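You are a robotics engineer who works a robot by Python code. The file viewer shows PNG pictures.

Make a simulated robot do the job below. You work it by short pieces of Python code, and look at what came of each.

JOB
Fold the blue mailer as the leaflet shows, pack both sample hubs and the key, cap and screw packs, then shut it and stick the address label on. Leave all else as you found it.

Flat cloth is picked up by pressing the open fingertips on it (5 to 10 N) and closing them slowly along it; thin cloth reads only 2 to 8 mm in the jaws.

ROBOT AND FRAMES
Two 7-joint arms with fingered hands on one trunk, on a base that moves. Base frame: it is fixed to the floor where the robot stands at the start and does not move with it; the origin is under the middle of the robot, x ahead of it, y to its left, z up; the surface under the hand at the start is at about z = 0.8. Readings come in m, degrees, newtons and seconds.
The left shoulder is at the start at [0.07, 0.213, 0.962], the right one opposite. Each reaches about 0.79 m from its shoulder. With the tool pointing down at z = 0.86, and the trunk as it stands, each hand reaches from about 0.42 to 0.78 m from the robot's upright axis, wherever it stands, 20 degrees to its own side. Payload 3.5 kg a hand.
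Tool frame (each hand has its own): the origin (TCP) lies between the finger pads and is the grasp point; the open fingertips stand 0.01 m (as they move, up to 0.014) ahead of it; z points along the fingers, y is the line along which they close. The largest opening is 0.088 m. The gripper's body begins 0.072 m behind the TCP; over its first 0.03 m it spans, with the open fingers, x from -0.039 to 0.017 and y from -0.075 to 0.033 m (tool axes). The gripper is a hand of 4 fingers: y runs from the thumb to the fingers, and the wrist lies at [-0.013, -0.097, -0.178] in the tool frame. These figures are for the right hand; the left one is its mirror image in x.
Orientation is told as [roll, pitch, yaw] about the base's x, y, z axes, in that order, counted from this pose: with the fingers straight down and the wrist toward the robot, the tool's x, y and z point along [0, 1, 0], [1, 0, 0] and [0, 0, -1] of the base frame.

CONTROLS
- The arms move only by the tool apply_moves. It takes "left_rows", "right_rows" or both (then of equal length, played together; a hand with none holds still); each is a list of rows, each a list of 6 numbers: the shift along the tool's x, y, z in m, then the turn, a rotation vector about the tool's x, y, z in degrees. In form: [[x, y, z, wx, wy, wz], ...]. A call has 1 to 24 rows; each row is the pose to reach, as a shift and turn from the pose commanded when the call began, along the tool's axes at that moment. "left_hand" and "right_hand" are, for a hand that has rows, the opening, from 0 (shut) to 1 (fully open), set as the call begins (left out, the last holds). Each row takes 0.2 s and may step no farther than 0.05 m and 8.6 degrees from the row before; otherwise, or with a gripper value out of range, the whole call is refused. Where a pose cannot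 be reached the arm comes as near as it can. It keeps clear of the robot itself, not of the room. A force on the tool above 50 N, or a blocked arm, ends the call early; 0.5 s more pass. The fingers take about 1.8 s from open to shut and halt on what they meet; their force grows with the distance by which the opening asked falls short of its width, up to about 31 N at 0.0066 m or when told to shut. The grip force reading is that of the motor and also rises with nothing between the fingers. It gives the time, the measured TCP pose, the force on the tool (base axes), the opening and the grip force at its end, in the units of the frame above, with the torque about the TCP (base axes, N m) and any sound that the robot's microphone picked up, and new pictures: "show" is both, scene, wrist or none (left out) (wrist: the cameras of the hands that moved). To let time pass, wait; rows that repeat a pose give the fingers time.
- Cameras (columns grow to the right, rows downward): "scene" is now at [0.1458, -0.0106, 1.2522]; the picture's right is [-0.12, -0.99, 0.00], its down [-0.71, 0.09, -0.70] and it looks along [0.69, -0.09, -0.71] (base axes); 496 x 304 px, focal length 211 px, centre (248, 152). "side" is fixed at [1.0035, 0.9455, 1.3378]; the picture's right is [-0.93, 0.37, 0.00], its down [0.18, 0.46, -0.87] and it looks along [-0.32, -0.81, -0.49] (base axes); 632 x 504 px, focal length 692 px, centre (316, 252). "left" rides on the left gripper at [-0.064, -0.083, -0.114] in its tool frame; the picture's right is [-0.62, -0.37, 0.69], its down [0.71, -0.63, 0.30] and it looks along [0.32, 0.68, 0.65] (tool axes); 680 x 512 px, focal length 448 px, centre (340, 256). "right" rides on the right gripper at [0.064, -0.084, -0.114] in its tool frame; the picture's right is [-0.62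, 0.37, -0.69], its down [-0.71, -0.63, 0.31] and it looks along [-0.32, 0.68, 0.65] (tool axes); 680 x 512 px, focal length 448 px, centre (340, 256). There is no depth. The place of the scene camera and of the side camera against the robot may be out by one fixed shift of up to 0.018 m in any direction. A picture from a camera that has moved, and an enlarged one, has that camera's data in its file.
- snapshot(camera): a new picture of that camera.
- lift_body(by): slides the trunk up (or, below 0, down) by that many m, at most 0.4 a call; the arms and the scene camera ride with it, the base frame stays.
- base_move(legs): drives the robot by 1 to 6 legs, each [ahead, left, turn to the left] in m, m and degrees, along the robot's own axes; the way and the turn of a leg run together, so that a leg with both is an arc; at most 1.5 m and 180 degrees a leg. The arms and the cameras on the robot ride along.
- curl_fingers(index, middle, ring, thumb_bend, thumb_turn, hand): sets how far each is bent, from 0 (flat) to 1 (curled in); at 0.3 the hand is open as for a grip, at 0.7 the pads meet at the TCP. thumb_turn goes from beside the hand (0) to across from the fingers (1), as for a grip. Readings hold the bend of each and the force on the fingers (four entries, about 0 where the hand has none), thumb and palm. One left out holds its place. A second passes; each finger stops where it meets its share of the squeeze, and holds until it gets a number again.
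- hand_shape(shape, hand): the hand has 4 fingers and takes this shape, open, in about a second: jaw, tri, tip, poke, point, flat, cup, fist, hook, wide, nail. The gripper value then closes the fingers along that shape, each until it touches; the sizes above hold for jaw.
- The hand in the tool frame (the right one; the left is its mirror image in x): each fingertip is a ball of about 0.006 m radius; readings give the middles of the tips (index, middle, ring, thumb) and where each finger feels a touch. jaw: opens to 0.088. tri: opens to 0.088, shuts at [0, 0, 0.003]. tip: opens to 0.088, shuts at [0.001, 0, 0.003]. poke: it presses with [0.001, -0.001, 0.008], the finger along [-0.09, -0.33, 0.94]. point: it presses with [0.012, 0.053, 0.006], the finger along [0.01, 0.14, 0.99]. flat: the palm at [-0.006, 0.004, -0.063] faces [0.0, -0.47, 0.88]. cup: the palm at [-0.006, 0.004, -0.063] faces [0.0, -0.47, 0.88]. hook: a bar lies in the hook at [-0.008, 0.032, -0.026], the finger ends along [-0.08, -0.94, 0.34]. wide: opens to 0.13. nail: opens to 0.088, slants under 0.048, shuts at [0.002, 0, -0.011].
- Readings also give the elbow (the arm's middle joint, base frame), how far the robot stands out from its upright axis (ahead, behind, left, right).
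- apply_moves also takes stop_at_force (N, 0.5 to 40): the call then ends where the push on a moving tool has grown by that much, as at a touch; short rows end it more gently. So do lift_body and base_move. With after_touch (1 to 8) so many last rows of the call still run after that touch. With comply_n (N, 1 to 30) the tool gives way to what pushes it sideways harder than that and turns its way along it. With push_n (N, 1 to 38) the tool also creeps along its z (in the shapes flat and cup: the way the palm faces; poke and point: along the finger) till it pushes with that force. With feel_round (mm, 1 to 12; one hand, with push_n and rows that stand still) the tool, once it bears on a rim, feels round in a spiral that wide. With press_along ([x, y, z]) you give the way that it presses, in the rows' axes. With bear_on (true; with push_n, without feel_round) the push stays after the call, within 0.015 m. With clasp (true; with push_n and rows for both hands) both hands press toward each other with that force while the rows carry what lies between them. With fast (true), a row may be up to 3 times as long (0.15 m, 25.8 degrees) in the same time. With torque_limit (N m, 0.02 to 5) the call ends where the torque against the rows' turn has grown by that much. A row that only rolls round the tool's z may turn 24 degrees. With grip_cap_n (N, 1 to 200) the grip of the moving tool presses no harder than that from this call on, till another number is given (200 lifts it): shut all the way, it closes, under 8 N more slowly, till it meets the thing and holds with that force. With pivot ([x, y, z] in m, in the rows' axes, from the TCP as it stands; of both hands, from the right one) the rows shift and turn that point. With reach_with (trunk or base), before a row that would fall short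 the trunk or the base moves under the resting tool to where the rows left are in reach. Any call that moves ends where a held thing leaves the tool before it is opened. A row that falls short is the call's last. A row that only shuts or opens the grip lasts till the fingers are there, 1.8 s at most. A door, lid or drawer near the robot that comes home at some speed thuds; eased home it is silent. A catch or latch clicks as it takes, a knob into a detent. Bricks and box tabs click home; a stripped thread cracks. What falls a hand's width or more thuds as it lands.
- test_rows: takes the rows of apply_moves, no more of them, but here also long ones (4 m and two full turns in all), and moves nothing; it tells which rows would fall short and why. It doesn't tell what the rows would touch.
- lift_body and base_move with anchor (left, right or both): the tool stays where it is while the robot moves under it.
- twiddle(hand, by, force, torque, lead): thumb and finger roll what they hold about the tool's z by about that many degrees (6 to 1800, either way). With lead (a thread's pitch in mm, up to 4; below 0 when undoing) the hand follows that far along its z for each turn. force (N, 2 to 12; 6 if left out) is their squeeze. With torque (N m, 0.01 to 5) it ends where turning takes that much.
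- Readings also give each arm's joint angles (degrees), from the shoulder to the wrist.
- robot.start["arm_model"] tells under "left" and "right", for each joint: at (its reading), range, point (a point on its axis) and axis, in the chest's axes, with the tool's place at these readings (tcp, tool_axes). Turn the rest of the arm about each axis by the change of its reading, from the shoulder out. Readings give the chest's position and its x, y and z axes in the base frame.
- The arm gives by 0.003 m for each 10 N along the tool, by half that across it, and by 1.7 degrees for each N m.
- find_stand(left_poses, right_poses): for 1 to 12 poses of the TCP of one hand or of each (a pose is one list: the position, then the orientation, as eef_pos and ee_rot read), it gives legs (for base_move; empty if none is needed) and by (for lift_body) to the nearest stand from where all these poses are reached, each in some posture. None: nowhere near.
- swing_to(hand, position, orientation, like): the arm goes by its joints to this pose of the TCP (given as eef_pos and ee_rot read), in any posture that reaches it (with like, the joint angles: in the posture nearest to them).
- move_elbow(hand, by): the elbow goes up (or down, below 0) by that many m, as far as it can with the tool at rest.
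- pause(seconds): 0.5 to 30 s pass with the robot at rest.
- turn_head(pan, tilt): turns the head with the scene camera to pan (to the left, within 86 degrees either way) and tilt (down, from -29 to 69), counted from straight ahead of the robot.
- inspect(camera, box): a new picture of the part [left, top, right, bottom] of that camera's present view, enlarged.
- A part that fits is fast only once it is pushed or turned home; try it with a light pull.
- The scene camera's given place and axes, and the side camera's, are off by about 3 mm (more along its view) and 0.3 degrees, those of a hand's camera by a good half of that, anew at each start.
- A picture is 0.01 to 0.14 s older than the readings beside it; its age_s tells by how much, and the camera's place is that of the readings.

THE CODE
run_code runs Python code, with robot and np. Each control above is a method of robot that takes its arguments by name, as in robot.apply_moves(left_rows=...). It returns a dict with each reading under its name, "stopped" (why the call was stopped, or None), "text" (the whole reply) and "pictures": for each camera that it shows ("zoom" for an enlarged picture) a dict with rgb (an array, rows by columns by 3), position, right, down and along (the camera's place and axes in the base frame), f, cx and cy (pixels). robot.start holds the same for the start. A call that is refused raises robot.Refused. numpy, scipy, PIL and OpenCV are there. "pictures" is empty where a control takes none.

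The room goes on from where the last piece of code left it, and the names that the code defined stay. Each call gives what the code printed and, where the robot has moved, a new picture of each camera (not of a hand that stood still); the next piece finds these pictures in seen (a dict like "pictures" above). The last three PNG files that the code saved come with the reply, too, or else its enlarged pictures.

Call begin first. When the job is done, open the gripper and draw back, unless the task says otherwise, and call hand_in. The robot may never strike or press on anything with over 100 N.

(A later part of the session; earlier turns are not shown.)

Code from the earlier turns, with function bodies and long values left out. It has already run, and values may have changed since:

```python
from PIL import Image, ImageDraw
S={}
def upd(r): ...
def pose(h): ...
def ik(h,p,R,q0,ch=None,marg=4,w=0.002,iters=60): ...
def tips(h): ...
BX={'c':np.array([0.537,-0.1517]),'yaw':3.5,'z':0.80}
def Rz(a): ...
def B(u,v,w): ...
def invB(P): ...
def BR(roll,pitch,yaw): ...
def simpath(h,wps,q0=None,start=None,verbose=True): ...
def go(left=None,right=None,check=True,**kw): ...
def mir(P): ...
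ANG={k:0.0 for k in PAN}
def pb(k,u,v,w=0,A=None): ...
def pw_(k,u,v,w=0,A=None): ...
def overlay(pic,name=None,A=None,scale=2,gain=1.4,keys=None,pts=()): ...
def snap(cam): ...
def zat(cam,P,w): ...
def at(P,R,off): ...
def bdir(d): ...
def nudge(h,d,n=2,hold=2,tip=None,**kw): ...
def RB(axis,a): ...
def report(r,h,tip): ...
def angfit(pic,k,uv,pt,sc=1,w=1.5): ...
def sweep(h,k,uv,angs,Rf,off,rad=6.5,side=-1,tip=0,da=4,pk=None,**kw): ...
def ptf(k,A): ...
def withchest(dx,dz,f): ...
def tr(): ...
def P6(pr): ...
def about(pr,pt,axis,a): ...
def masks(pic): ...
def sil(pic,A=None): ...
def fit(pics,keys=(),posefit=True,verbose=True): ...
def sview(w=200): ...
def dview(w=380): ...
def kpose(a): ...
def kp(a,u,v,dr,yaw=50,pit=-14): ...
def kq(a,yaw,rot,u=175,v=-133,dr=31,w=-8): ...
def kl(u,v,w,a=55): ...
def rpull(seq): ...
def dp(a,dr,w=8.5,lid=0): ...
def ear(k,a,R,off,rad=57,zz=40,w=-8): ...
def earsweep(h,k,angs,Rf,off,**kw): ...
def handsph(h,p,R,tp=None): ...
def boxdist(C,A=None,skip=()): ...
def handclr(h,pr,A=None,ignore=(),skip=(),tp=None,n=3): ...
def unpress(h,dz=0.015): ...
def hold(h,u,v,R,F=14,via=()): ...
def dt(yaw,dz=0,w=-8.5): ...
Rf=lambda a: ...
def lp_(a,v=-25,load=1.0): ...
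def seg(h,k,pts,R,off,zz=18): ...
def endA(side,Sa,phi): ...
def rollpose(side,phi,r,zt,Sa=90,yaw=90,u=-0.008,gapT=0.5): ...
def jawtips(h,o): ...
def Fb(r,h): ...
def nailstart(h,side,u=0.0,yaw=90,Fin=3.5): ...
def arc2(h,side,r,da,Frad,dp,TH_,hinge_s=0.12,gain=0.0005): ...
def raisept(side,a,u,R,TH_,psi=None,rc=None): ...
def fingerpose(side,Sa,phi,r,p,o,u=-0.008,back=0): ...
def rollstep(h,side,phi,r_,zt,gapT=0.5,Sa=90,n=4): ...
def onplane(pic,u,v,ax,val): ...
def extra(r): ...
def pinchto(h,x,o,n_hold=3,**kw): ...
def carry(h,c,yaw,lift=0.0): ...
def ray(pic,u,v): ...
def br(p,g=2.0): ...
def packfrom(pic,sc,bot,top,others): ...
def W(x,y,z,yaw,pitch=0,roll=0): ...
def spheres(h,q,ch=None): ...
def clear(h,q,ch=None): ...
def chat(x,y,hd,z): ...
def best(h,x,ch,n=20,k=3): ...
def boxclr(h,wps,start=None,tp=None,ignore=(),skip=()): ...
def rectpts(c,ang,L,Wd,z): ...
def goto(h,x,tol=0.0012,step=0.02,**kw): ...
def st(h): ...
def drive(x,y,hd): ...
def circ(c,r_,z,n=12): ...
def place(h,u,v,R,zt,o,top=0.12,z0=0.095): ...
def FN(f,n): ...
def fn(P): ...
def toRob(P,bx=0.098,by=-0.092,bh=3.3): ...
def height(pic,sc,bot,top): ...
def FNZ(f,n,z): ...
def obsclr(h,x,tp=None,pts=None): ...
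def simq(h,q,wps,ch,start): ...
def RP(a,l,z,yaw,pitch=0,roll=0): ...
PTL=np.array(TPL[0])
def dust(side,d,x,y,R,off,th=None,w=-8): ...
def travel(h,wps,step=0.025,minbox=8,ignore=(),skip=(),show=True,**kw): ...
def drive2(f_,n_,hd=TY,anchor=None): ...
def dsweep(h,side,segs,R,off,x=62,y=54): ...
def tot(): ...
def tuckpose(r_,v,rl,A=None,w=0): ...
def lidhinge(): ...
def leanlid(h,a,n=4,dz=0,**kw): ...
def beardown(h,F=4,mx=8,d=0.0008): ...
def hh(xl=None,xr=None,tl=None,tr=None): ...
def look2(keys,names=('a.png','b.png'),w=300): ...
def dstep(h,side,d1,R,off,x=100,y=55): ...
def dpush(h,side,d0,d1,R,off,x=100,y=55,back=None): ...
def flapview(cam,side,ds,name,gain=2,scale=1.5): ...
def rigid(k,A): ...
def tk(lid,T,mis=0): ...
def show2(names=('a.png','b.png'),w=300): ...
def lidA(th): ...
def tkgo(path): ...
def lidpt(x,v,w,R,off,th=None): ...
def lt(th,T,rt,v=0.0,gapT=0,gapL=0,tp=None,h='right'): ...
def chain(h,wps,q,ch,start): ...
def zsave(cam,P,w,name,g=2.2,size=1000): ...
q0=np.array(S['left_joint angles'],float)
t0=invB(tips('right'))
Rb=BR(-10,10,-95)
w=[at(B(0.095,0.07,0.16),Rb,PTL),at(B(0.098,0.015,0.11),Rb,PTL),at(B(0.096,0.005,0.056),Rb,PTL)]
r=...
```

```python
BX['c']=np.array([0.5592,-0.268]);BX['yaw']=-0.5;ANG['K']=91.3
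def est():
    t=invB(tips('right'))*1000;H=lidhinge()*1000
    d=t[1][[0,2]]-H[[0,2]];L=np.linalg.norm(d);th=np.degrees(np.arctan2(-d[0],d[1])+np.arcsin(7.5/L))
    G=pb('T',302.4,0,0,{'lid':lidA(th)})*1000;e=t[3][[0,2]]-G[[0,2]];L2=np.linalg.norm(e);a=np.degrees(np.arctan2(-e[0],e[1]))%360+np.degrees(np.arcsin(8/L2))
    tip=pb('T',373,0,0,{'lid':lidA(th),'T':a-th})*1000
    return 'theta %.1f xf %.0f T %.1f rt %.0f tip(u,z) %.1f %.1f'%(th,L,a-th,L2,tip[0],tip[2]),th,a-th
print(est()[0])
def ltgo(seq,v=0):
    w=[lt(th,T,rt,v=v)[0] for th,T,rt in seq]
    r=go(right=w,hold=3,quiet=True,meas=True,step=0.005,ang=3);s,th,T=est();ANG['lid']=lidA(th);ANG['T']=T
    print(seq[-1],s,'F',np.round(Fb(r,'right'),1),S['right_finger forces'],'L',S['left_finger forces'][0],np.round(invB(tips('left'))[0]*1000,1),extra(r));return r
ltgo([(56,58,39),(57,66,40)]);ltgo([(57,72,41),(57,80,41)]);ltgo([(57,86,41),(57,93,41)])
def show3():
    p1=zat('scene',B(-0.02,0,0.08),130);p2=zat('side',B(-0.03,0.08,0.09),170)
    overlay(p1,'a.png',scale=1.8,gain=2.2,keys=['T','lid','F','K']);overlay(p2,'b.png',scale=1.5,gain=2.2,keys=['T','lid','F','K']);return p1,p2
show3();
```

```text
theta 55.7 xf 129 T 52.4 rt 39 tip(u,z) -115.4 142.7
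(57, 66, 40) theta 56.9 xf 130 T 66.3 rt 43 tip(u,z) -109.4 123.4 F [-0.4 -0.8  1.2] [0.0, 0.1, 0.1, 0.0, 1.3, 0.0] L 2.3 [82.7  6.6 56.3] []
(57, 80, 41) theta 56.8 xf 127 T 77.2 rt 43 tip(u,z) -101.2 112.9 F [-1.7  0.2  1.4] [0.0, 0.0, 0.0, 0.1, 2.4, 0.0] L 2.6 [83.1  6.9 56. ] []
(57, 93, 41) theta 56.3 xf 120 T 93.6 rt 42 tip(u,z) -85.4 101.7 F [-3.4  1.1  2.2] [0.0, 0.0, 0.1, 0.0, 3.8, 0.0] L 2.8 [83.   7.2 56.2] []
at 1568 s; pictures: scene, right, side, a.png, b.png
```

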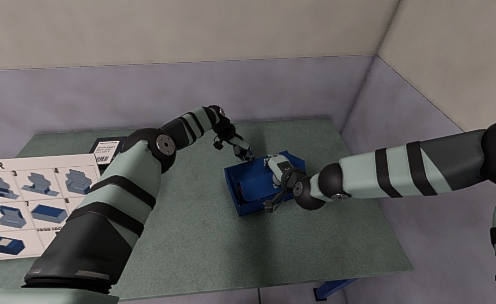

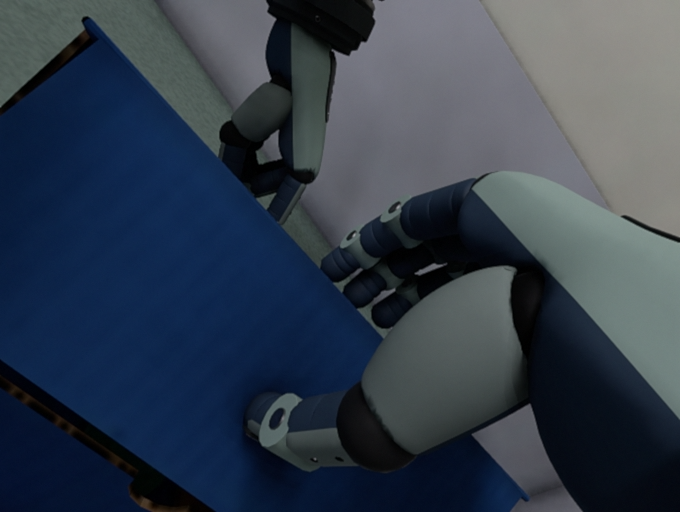

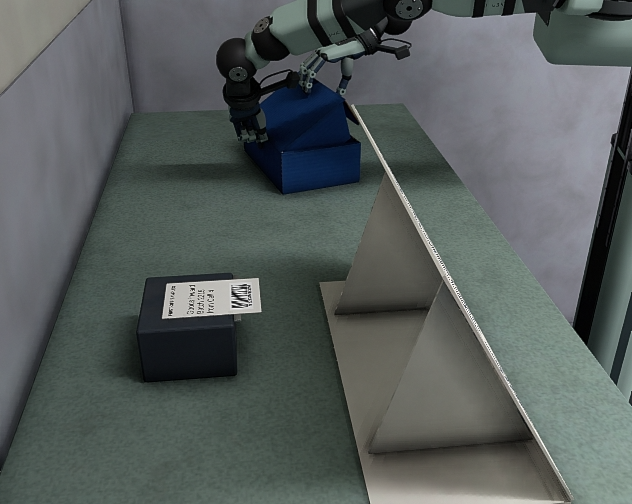

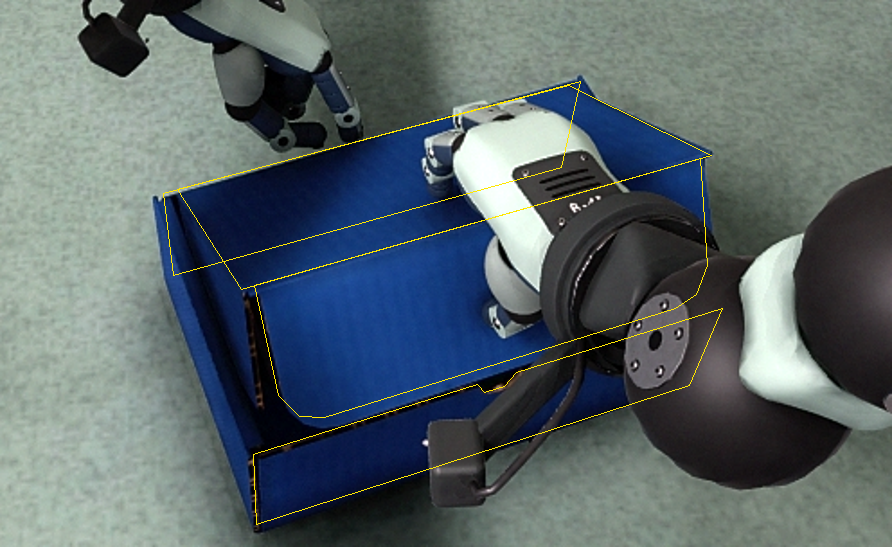

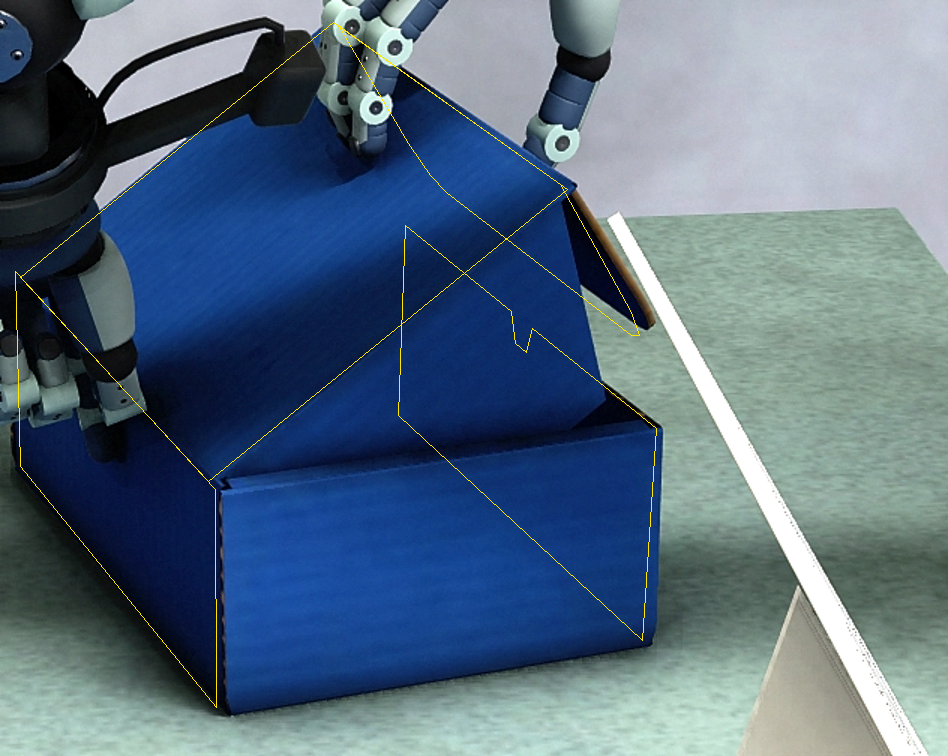

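```python
BX['c']=BX['c']+bdir([-0.002,-0.0005,0])[:2]
print(est()[0])
ltgo([(57.5,97,41),(58,104,41)])
p1,p2=show3();overlay(snap('right'),'c.png',scale=1.3,gain=2.2,keys=['T','lid','F'])
```

```text
theta 55.8 xf 119 T 96.5 rt 41 tip(u,z) -82.1 101.4
(58, 104, 41) theta 58.5 xf 114 T 104.9 rt 42 tip(u,z) -73.4 90.0 F [-4.   1.1  1.8] [0.0, 0.1, 0.0, 0.0, 4.3, 0.1] L 3.1 [84.7  7.2 56.7] []
at 1569 s; pictures: scene, right, side, a.png, b.png, c.png
```

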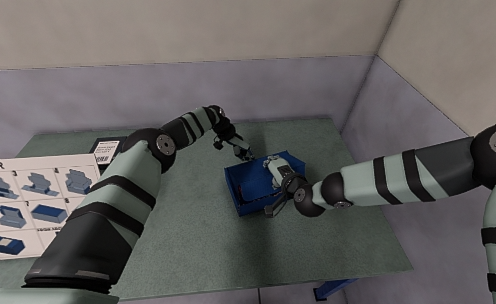

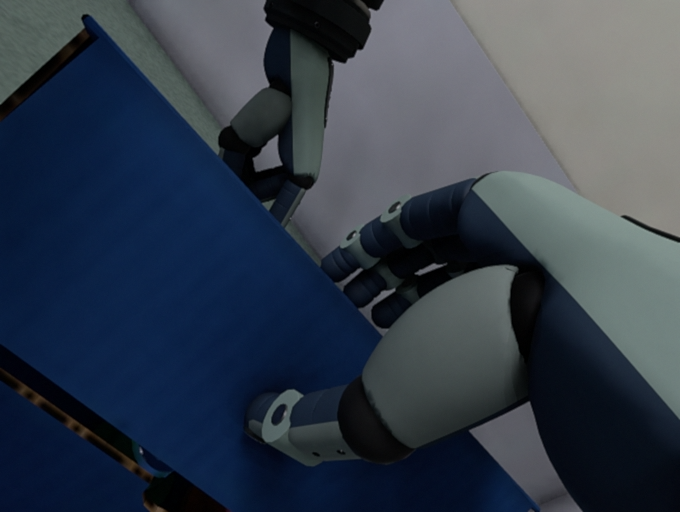

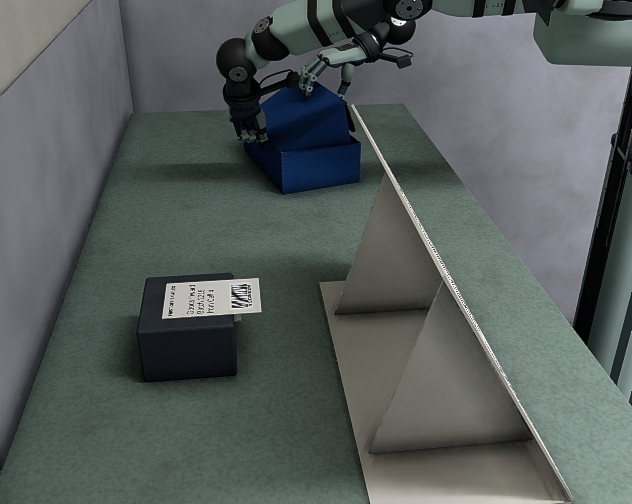

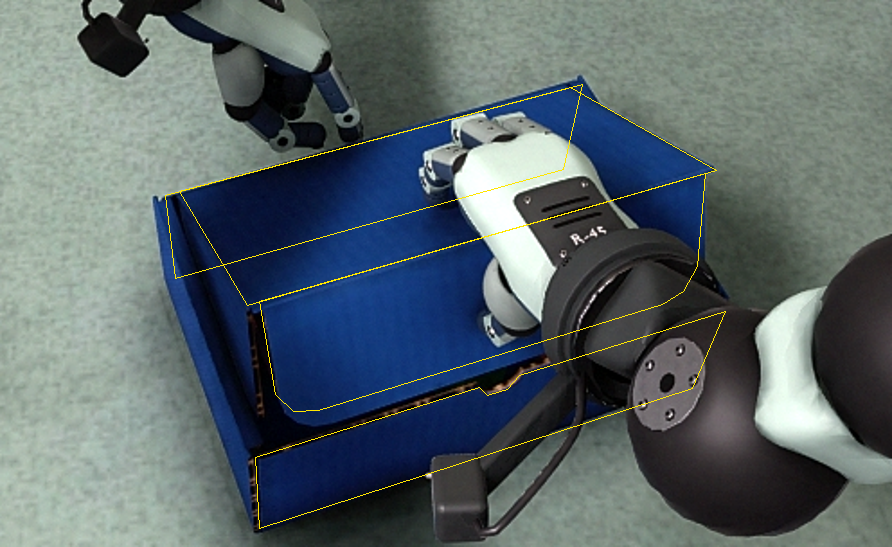

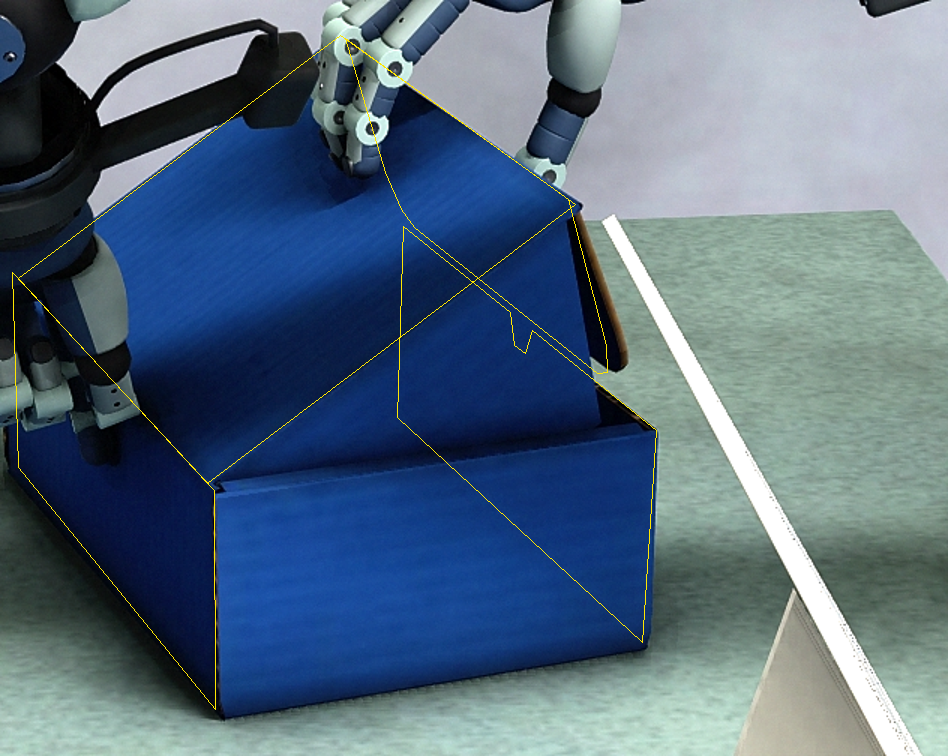

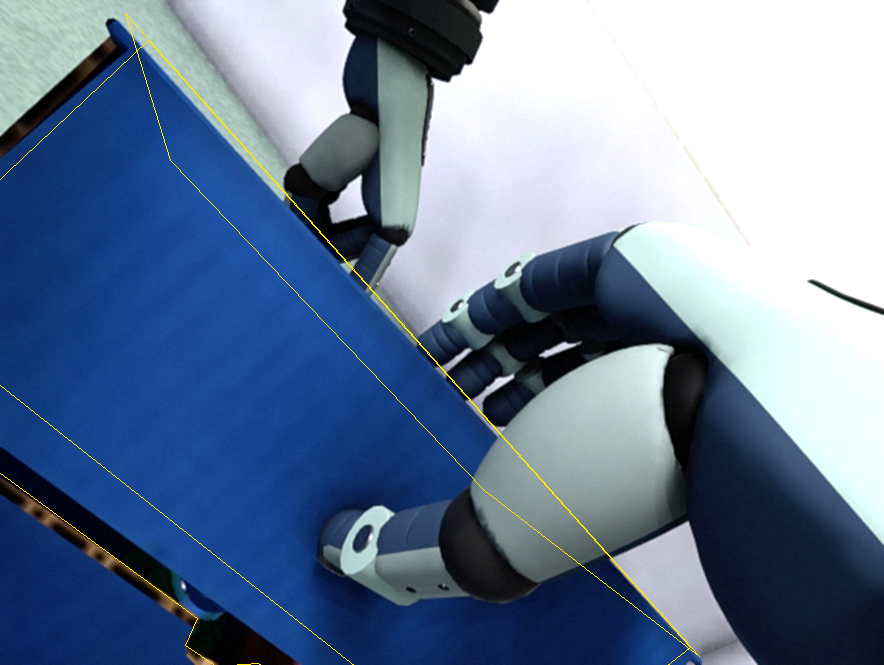

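```python
p3=snap('right')
def uzline(pic,px):
    o=invB(pic['position'])*1000;d=pic['along']+pic['right']*(px[0]-pic['cx'])/pic['f']+pic['down']*(px[1]-pic['cy'])/pic['f'];d=d@Rz(BX['yaw']);return o,d
def u_at(pic,px,z):
    o,d=uzline(pic,px);return np.round(o+d*(z-o[2])/d[2],1)
print('right cam',np.round(invB(p3['position'])*1000))
for z in (78,84,88): print(z,'tip R',u_at(p3,(100/1.3,520/1.3),z),u_at(p3,(290/1.3,662/1.3),z),'tip scene',u_at(p1,(330/1.8,424/1.8),z),u_at(p1,(500/1.8,372/1.8),z))
print('wall inner R',u_at(p3,(60/1.3,508/1.3),78),'outer',u_at(p3,(50/1.3,518/1.3),78),'scene',u_at(p1,(330/1.8,434/1.8),78))
def at_v(pic,px,v):
    o,d=uzline(pic,px);return np.round(o+d*(v-o[1])/d[1],1)
for v in (97,104): print(v,'side tip',at_v(p2,(620/1.5,368/1.5),v))
print('side hinge',at_v(p2,(580/1.5,205/1.5),110),'F corner',at_v(p2,(657/1.5,430/1.5),120))
print(np.round(invB(tips('right'))*1000,1))
zsave('side',B(-0.07,0.09,0.09),100,'a.png',g=2.6);zsave('scene',B(-0.07,0.06,0.08),82,'b.png',g=2.6)
Image.fromarray(np.clip(p3['rgb'][280:512,0:340]*3.0,0,255).astype(np.uint8)).resize((1020,696),Image.BICUBIC).save('c.png')
```

```text
right cam [-171.   67.  204.]
78 tip R [-73.5  41.9  78. ] [-73.2 -20.   78. ] tip scene [-74.   81.1  78. ] [-74.4  -2.6  78. ]
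84 tip R [-78.1  43.1  84. ] [-77.9 -15.8  84. ] tip scene [-77.1  82.2  84. ] [-77.5  -0.6  84. ]
88 tip R [-81.2  43.9  88. ] [-81. -13.  88.] tip scene [-79.2  83.   88. ] [-79.5   0.7  88. ]
wall inner R [-76.9  50.3  78. ] outer [-80.1  50.5  78. ] scene [-78.7  82.7  78. ]
97 side tip [-75.2  97.   94.6]
104 side tip [-72.  104.   97.3]
side hinge [-53.6 110.  156.7] F corner [-78.9 120.   80.2]
[[-18.2   8.3 145.9]
 [-17.2  -6.6 146.6]
 [-18.2 -20.4 149.5]
 [-72.6   0.3 120.5]]
at 1569 s; pictures: a.png, b.png, c.png
```

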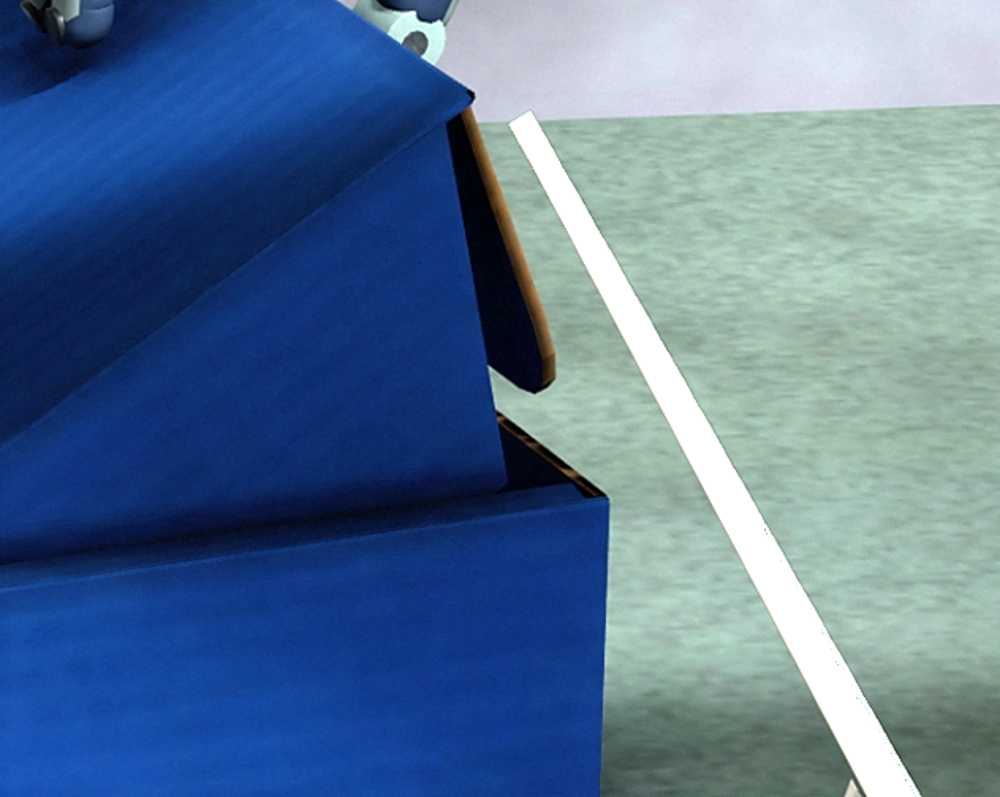

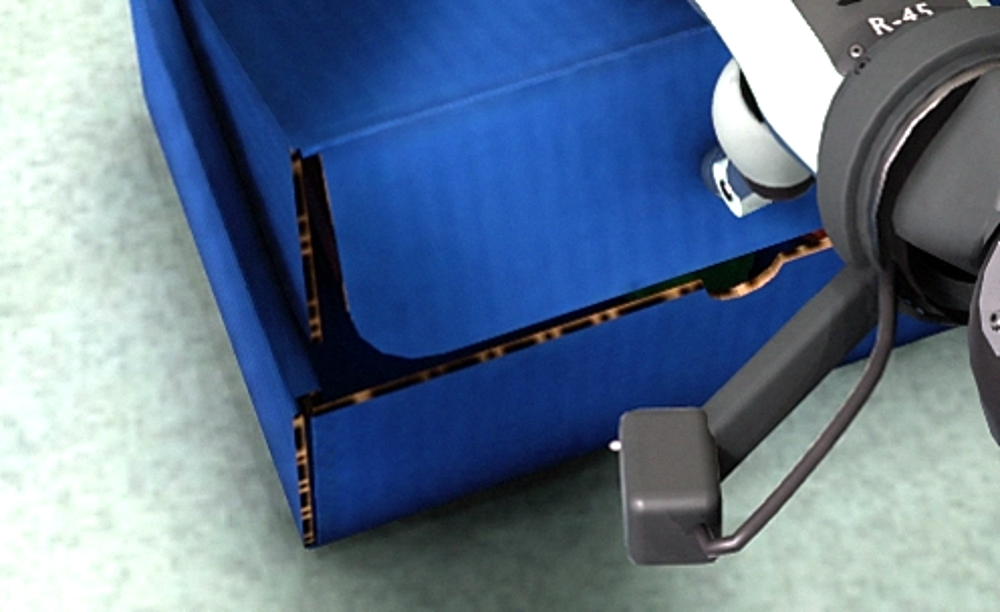

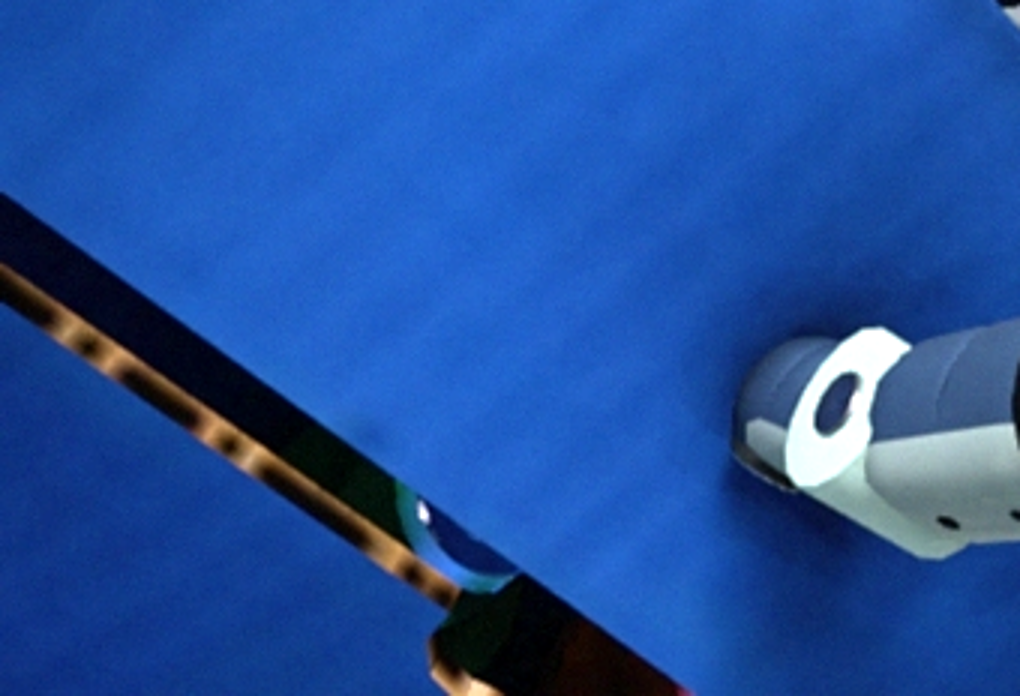

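```python
ltgo([(58,106.5,41),(58.5,108.5,41)])
p3=snap('right');Image.fromarray(np.clip(p3['rgb'][280:512,0:340]*3.0,0,255).astype(np.uint8)).resize((850,580),Image.BICUBIC).save('c.png')
ltgo([(60,108.5,41),(61.5,108.5,41)])
zsave('side',B(-0.07,0.09,0.09),100,'a.png',g=2.6,size=800);zsave('scene',B(-0.07,0.06,0.08),82,'b.png',g=2.6);
```

```text
(58.5, 108.5, 41) theta 58.8 xf 112 T 107.7 rt 42 tip(u,z) -70.1 88.4 F [-3.7  0.9  2.4] [0.1, 0.0, 0.0, 0.0, 4.2, 0.0] L 3.2 [84.8  7.  56.5] []
(61.5, 108.5, 41) theta 60.7 xf 111 T 110.5 rt 41 tip(u,z) -66.9 82.7 F [-3.4  1.6  1.8] [0.1, 0.0, 0.1, 0.0, 3.2, 0.0] L 2.9 [84.8  7.4 56.7] []
at 1572 s; pictures: scene, right, left, side, c.png, a.png, b.png
```

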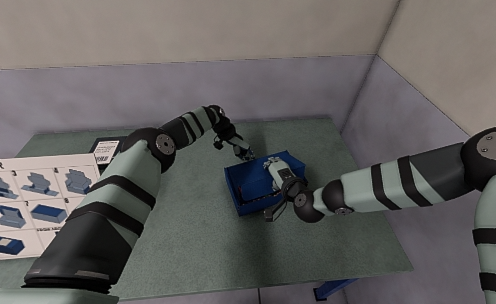

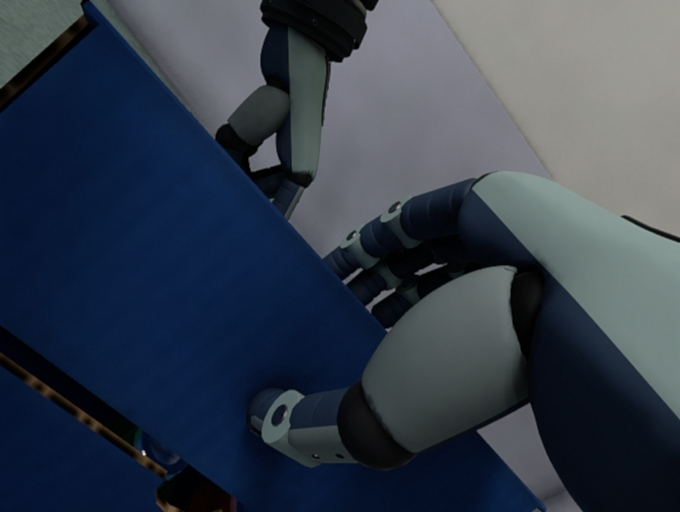

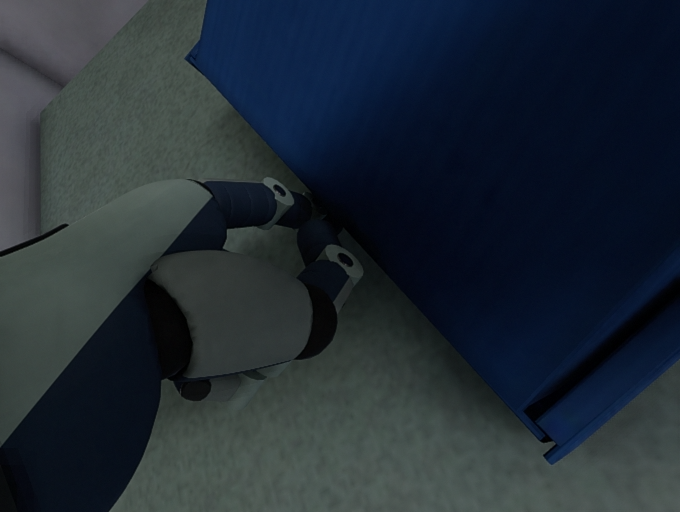

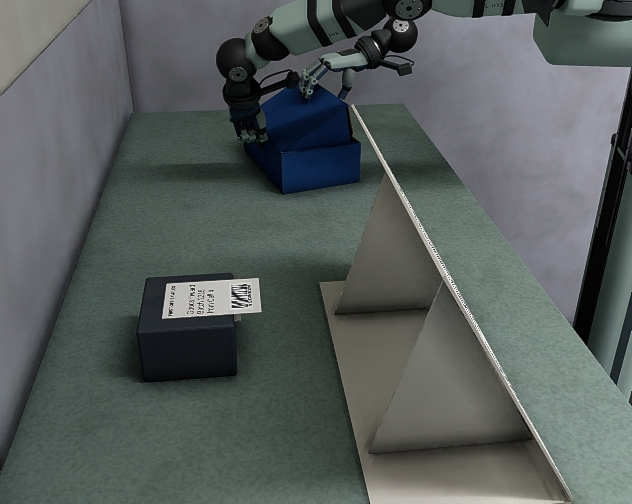

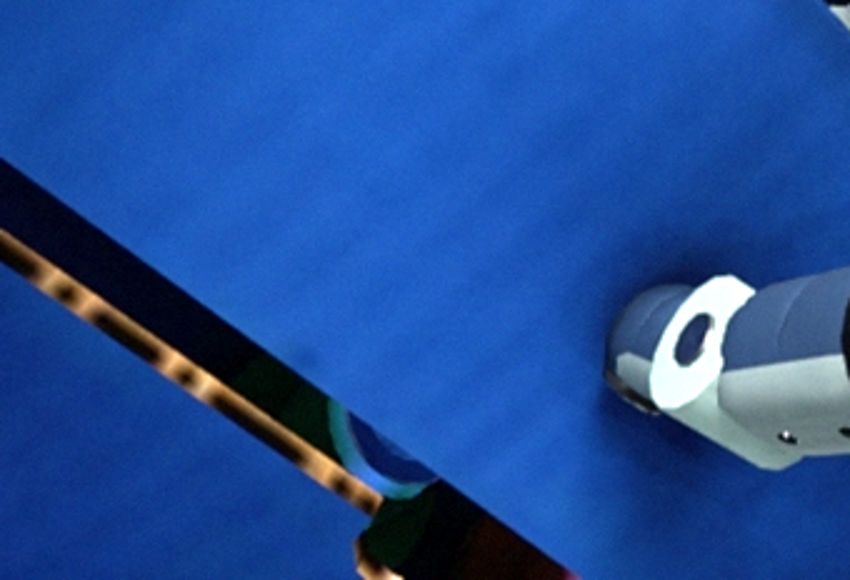

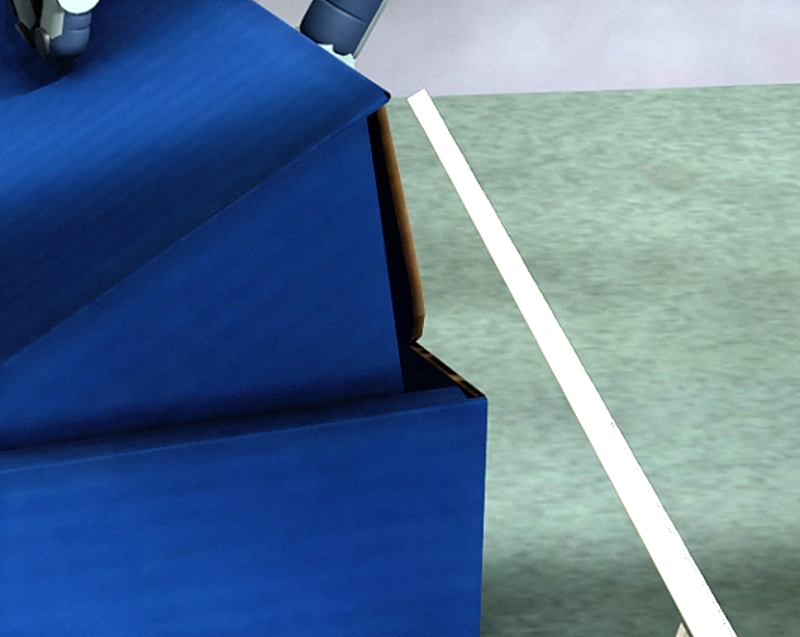

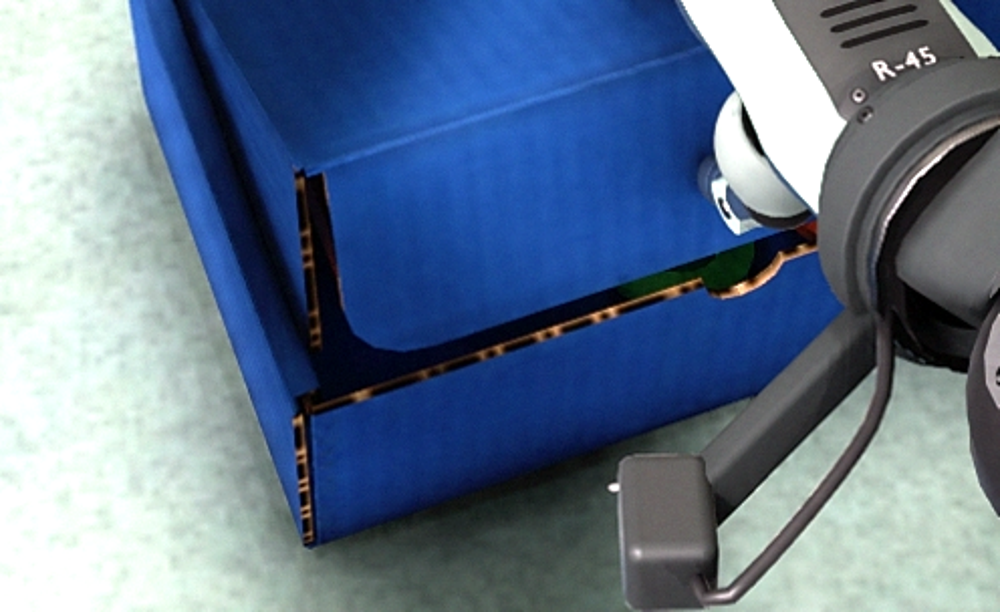

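```python
ltgo([(63,108,41),(65,107,41)])
ltgo([(67.5,106,40),(70,105,39)])
zsave('side',B(-0.07,0.09,0.09),100,'a.png',g=2.6,size=800);zsave('scene',B(-0.05,0.0,0.08),110,'b.png',g=2.6);print(np.round(invB(tips('right'))*1000,1));st('right')
```

```text
(65, 107, 41) theta 64.2 xf 114 T 109.0 rt 44 tip(u,z) -68.7 74.3 F [-2.4  0.3  1.5] [0.0, 0.0, 0.0, 0.0, 2.7, 0.0] L 3.0 [84.8  7.5 56.8] []
(70, 105, 39) theta 69.6 xf 112 T 104.9 rt 40 tip(u,z) -72.6 61.1 F [-0.7 -0.4  2.2] [0.7, 1.2, 0.1, 0.1, 0.4, 0.0] L 2.5 [84.6  6.8 56.2] []
[[-25.8   8.3 126.8]
 [-26.5  -6.1 126.8]
 [-28.1 -19.9 129.5]
 [-77.6   0.1  93.3]]
r [ 0.504 -0.266  0.912] [0.2, -33.8, -0.8] q [108.   7.  24. 114. -32.  61. -62.] {'rwall': 0.208, 'bwall': 0.443, 'leaf': 0.419, 'table': 0.144} gap 0.0488
at 1575 s; pictures: scene, right, side, a.png, b.png
```

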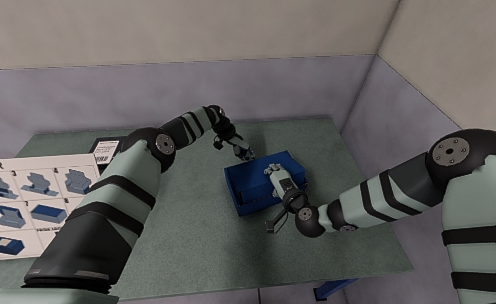

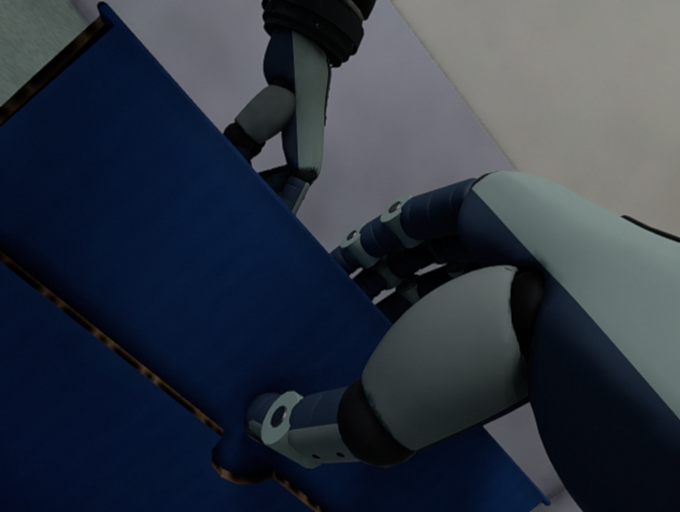

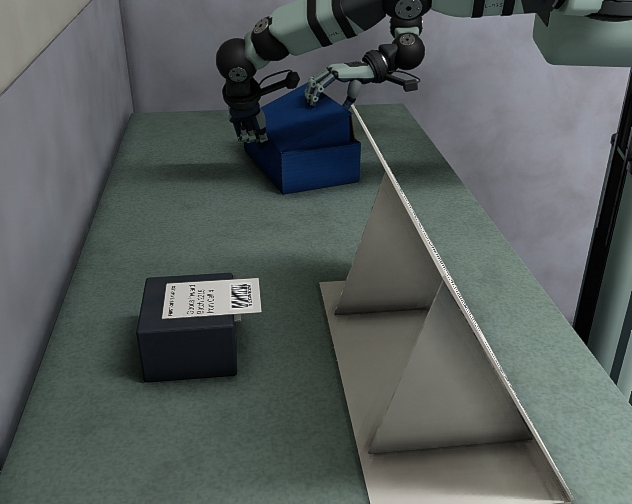

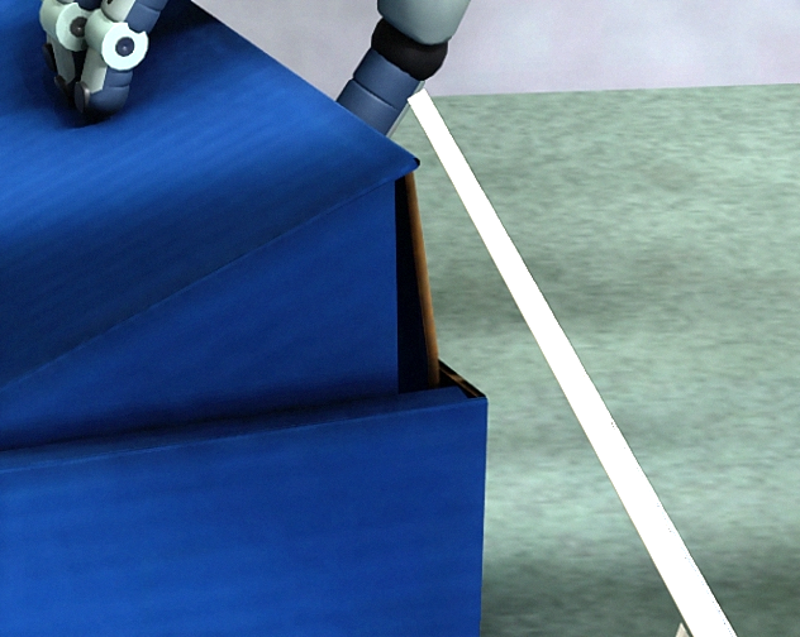

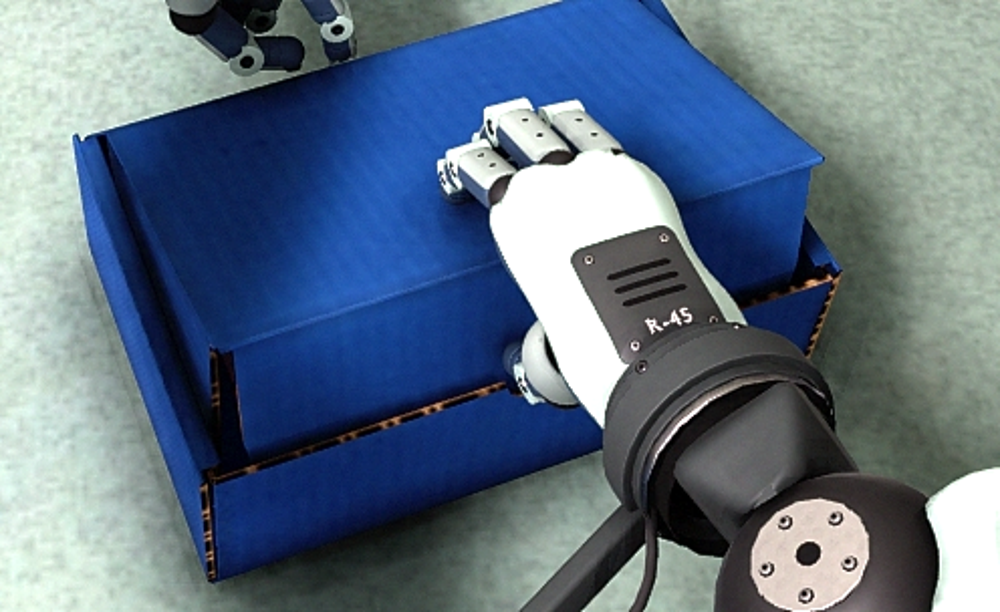

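```python
tp=np.array(S['right_fingertips']);MF=tp[1].copy()
def fpose(th,xf,pitch,v=-6): return at(pw_('lid',153.4+xf,v,-7.5,{'lid':lidA(th)}),BR(0,pitch,0),MF)
r=go(right=[fpose(70,112,-25),fpose(70.5,112,-15),fpose(71,113,-8)],hold=2,quiet=True,meas=True,ang=4);report(r,'right',None)
r=nudge('left',[0.006,0,0],n=2,hold=2,tip=0)
for th in (75,79,83,86,88):
    r=go(right=[fpose(th-2,114,-8),fpose(th,114,-8)],hold=3,quiet=True,meas=True,step=0.004);print(th,est()[0][:18],end=' ');report(r,'right',1)
    if Fb(r,'right')[2]>9: break
ANG['lid']=lidA(est()[1]);ANG['T']=90
zsave('side',B(0,0.05,0.06),170,'a.png',g=2.4,size=900);zsave('scene',B(-0.02,0.0,0.08),110,'b.png',g=2.4);
```

```text
r tip [-31.1   8.9 124.  -90.7  -0.1 116. ] F [1.1 0.2 1.4] [0.1, 2.0, 0.0, 0.1, 0.1, 0.0] 
l tip [88.9  7.7 55.8] F [ 0.2 -0.1  0.1] [0.1, 0.1, 0.0, 0.0, 0.1, 0.0] 
75 theta 75.8 xf 114  r tip [-32.7  -4.1 115.9] F [ 0.4 -0.6  2.1] [0.0, 2.2, 0.1, 0.1, 0.0, 0.0] 
79 theta 79.1 xf 113  r tip [-33.4  -5.4 109.4] F [ 0.5 -0.7  1.2] [0.0, 1.3, 0.1, 0.0, 0.0, 0.0] 
83 theta 82.3 xf 115  r tip [-36.9  -8.  103.6] F [0.7 0.  1.4] [0.0, 1.6, 0.0, 0.0, 0.1, 0.0] 
86 theta 86.4 xf 116  r tip [-39.   -3.5  95.6] F [0.2 0.1 2. ] [0.0, 1.4, 0.1, 0.0, 0.0, 0.0] 
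88 theta 89.3 xf 115  r tip [-38.9  -7.2  89.7] F [0.1 0.3 0.9] [0.0, 0.1, 0.0, 0.0, 0.0, 0.0]
at 1585 s; pictures: scene, right, left, side, a.png, b.png
```

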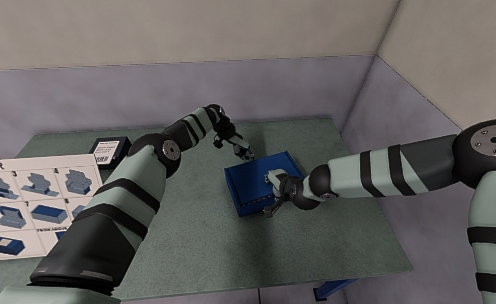

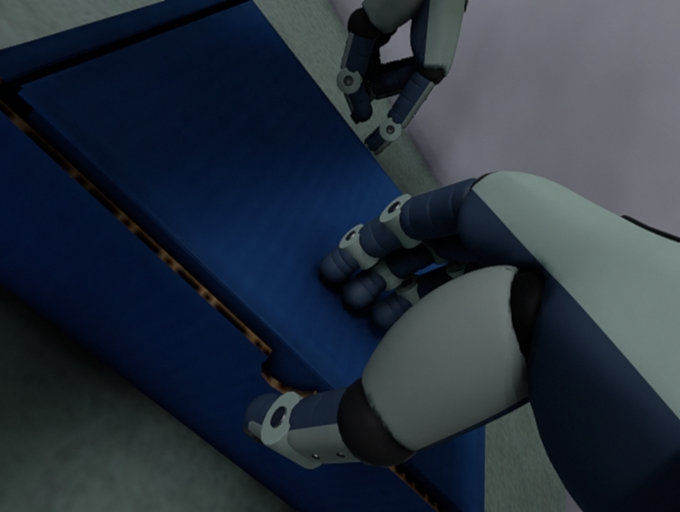

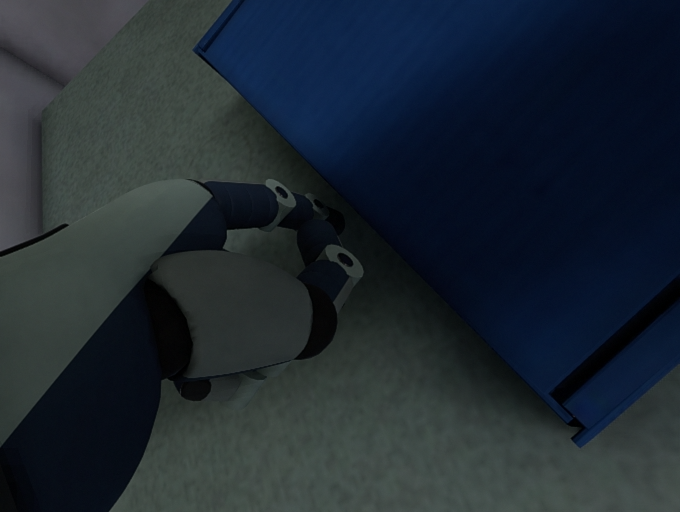

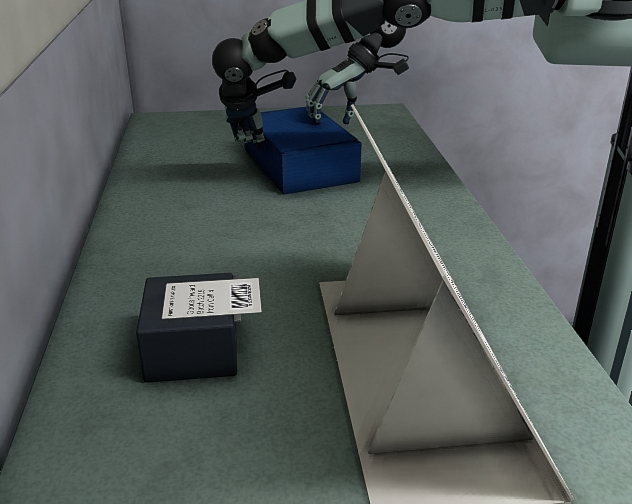

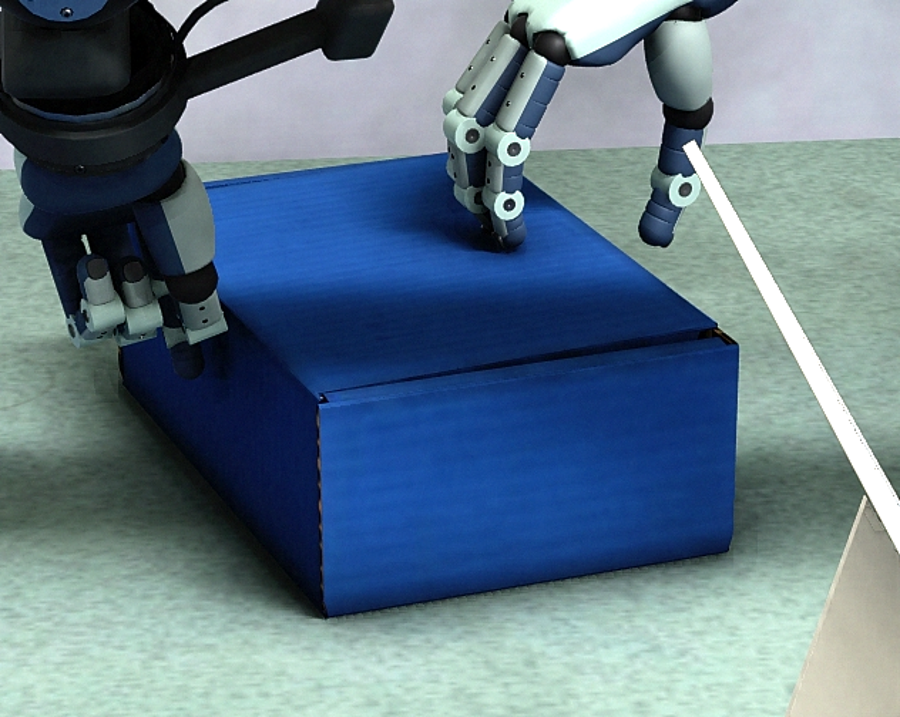

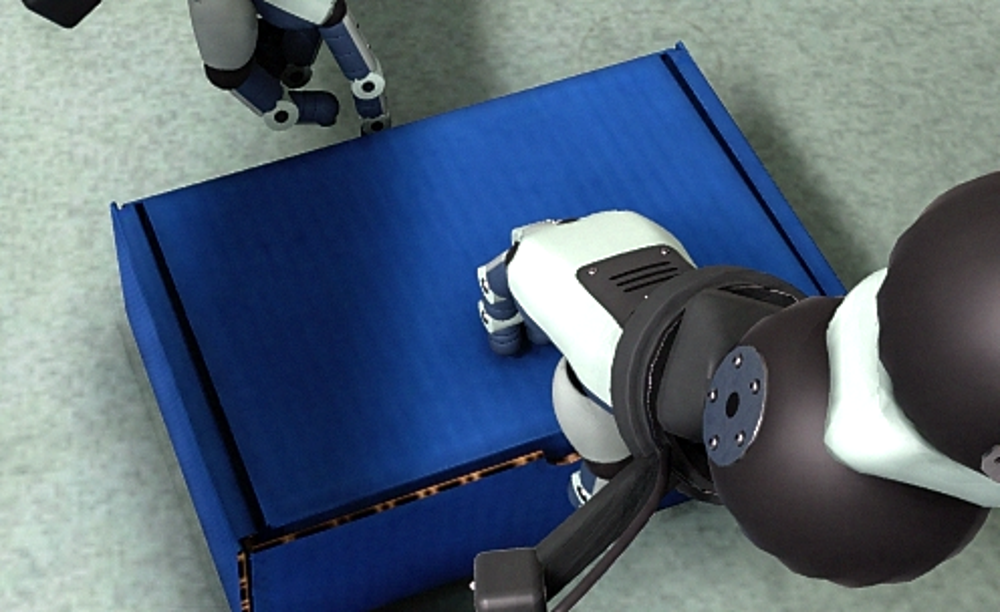

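```python
for i in range(10):
    r=nudge('right',[0,0,-0.0015],n=1,hold=3,tip=1)
    if Fb(r,'right')[2]>7: break
zsave('side',B(0,0.05,0.06),170,'a.png',g=2.4,size=900);zsave('scene',B(-0.02,0.0,0.08),110,'b.png',g=2.4);
```

```text
r tip [-38.7  -6.9  89.4] F [-0.2  0.1  0.8] [0.0, 1.5, 0.1, 0.0, 0.1, 0.0] 
r tip [-38.9  -8.6  88.2] F [-0.3  0.3  1.6] [0.0, 1.2, 0.0, 0.0, 0.0, 0.0] 
r tip [-39.5  -5.7  87.1] F [-0.2 -0.8  1.1] [0.0, 1.1, 0.0, 0.1, 0.0, 0.0] 
r tip [-38.1  -7.   84.6] F [-0.1  0.3  1.2] [0.0, 1.3, 0.0, 0.0, 0.0, 0.1] 
r tip [-38.1  -6.3  84.9] F [-0.2  0.2  1.5] [0.7, 0.1, 0.0, 0.0, 0.0, 0.0] 
r tip [-38.   -6.4  84.5] F [-0.3  0.4  3.4] [0.4, 2.5, 0.0, 0.0, 0.0, 0.0] 
r tip [-38.5  -6.5  84.9] F [0.1 0.2 5.3] [0.0, 5.9, 0.0, 0.0, 0.0, 0.0] 
r tip [-38.3  -6.8  82.3] F [-1.   0.5  8.2] [0.0, 8.7, 0.0, 0.0, 0.1, 0.0]
at 1593 s; pictures: scene, right, side, a.png, b.png
```

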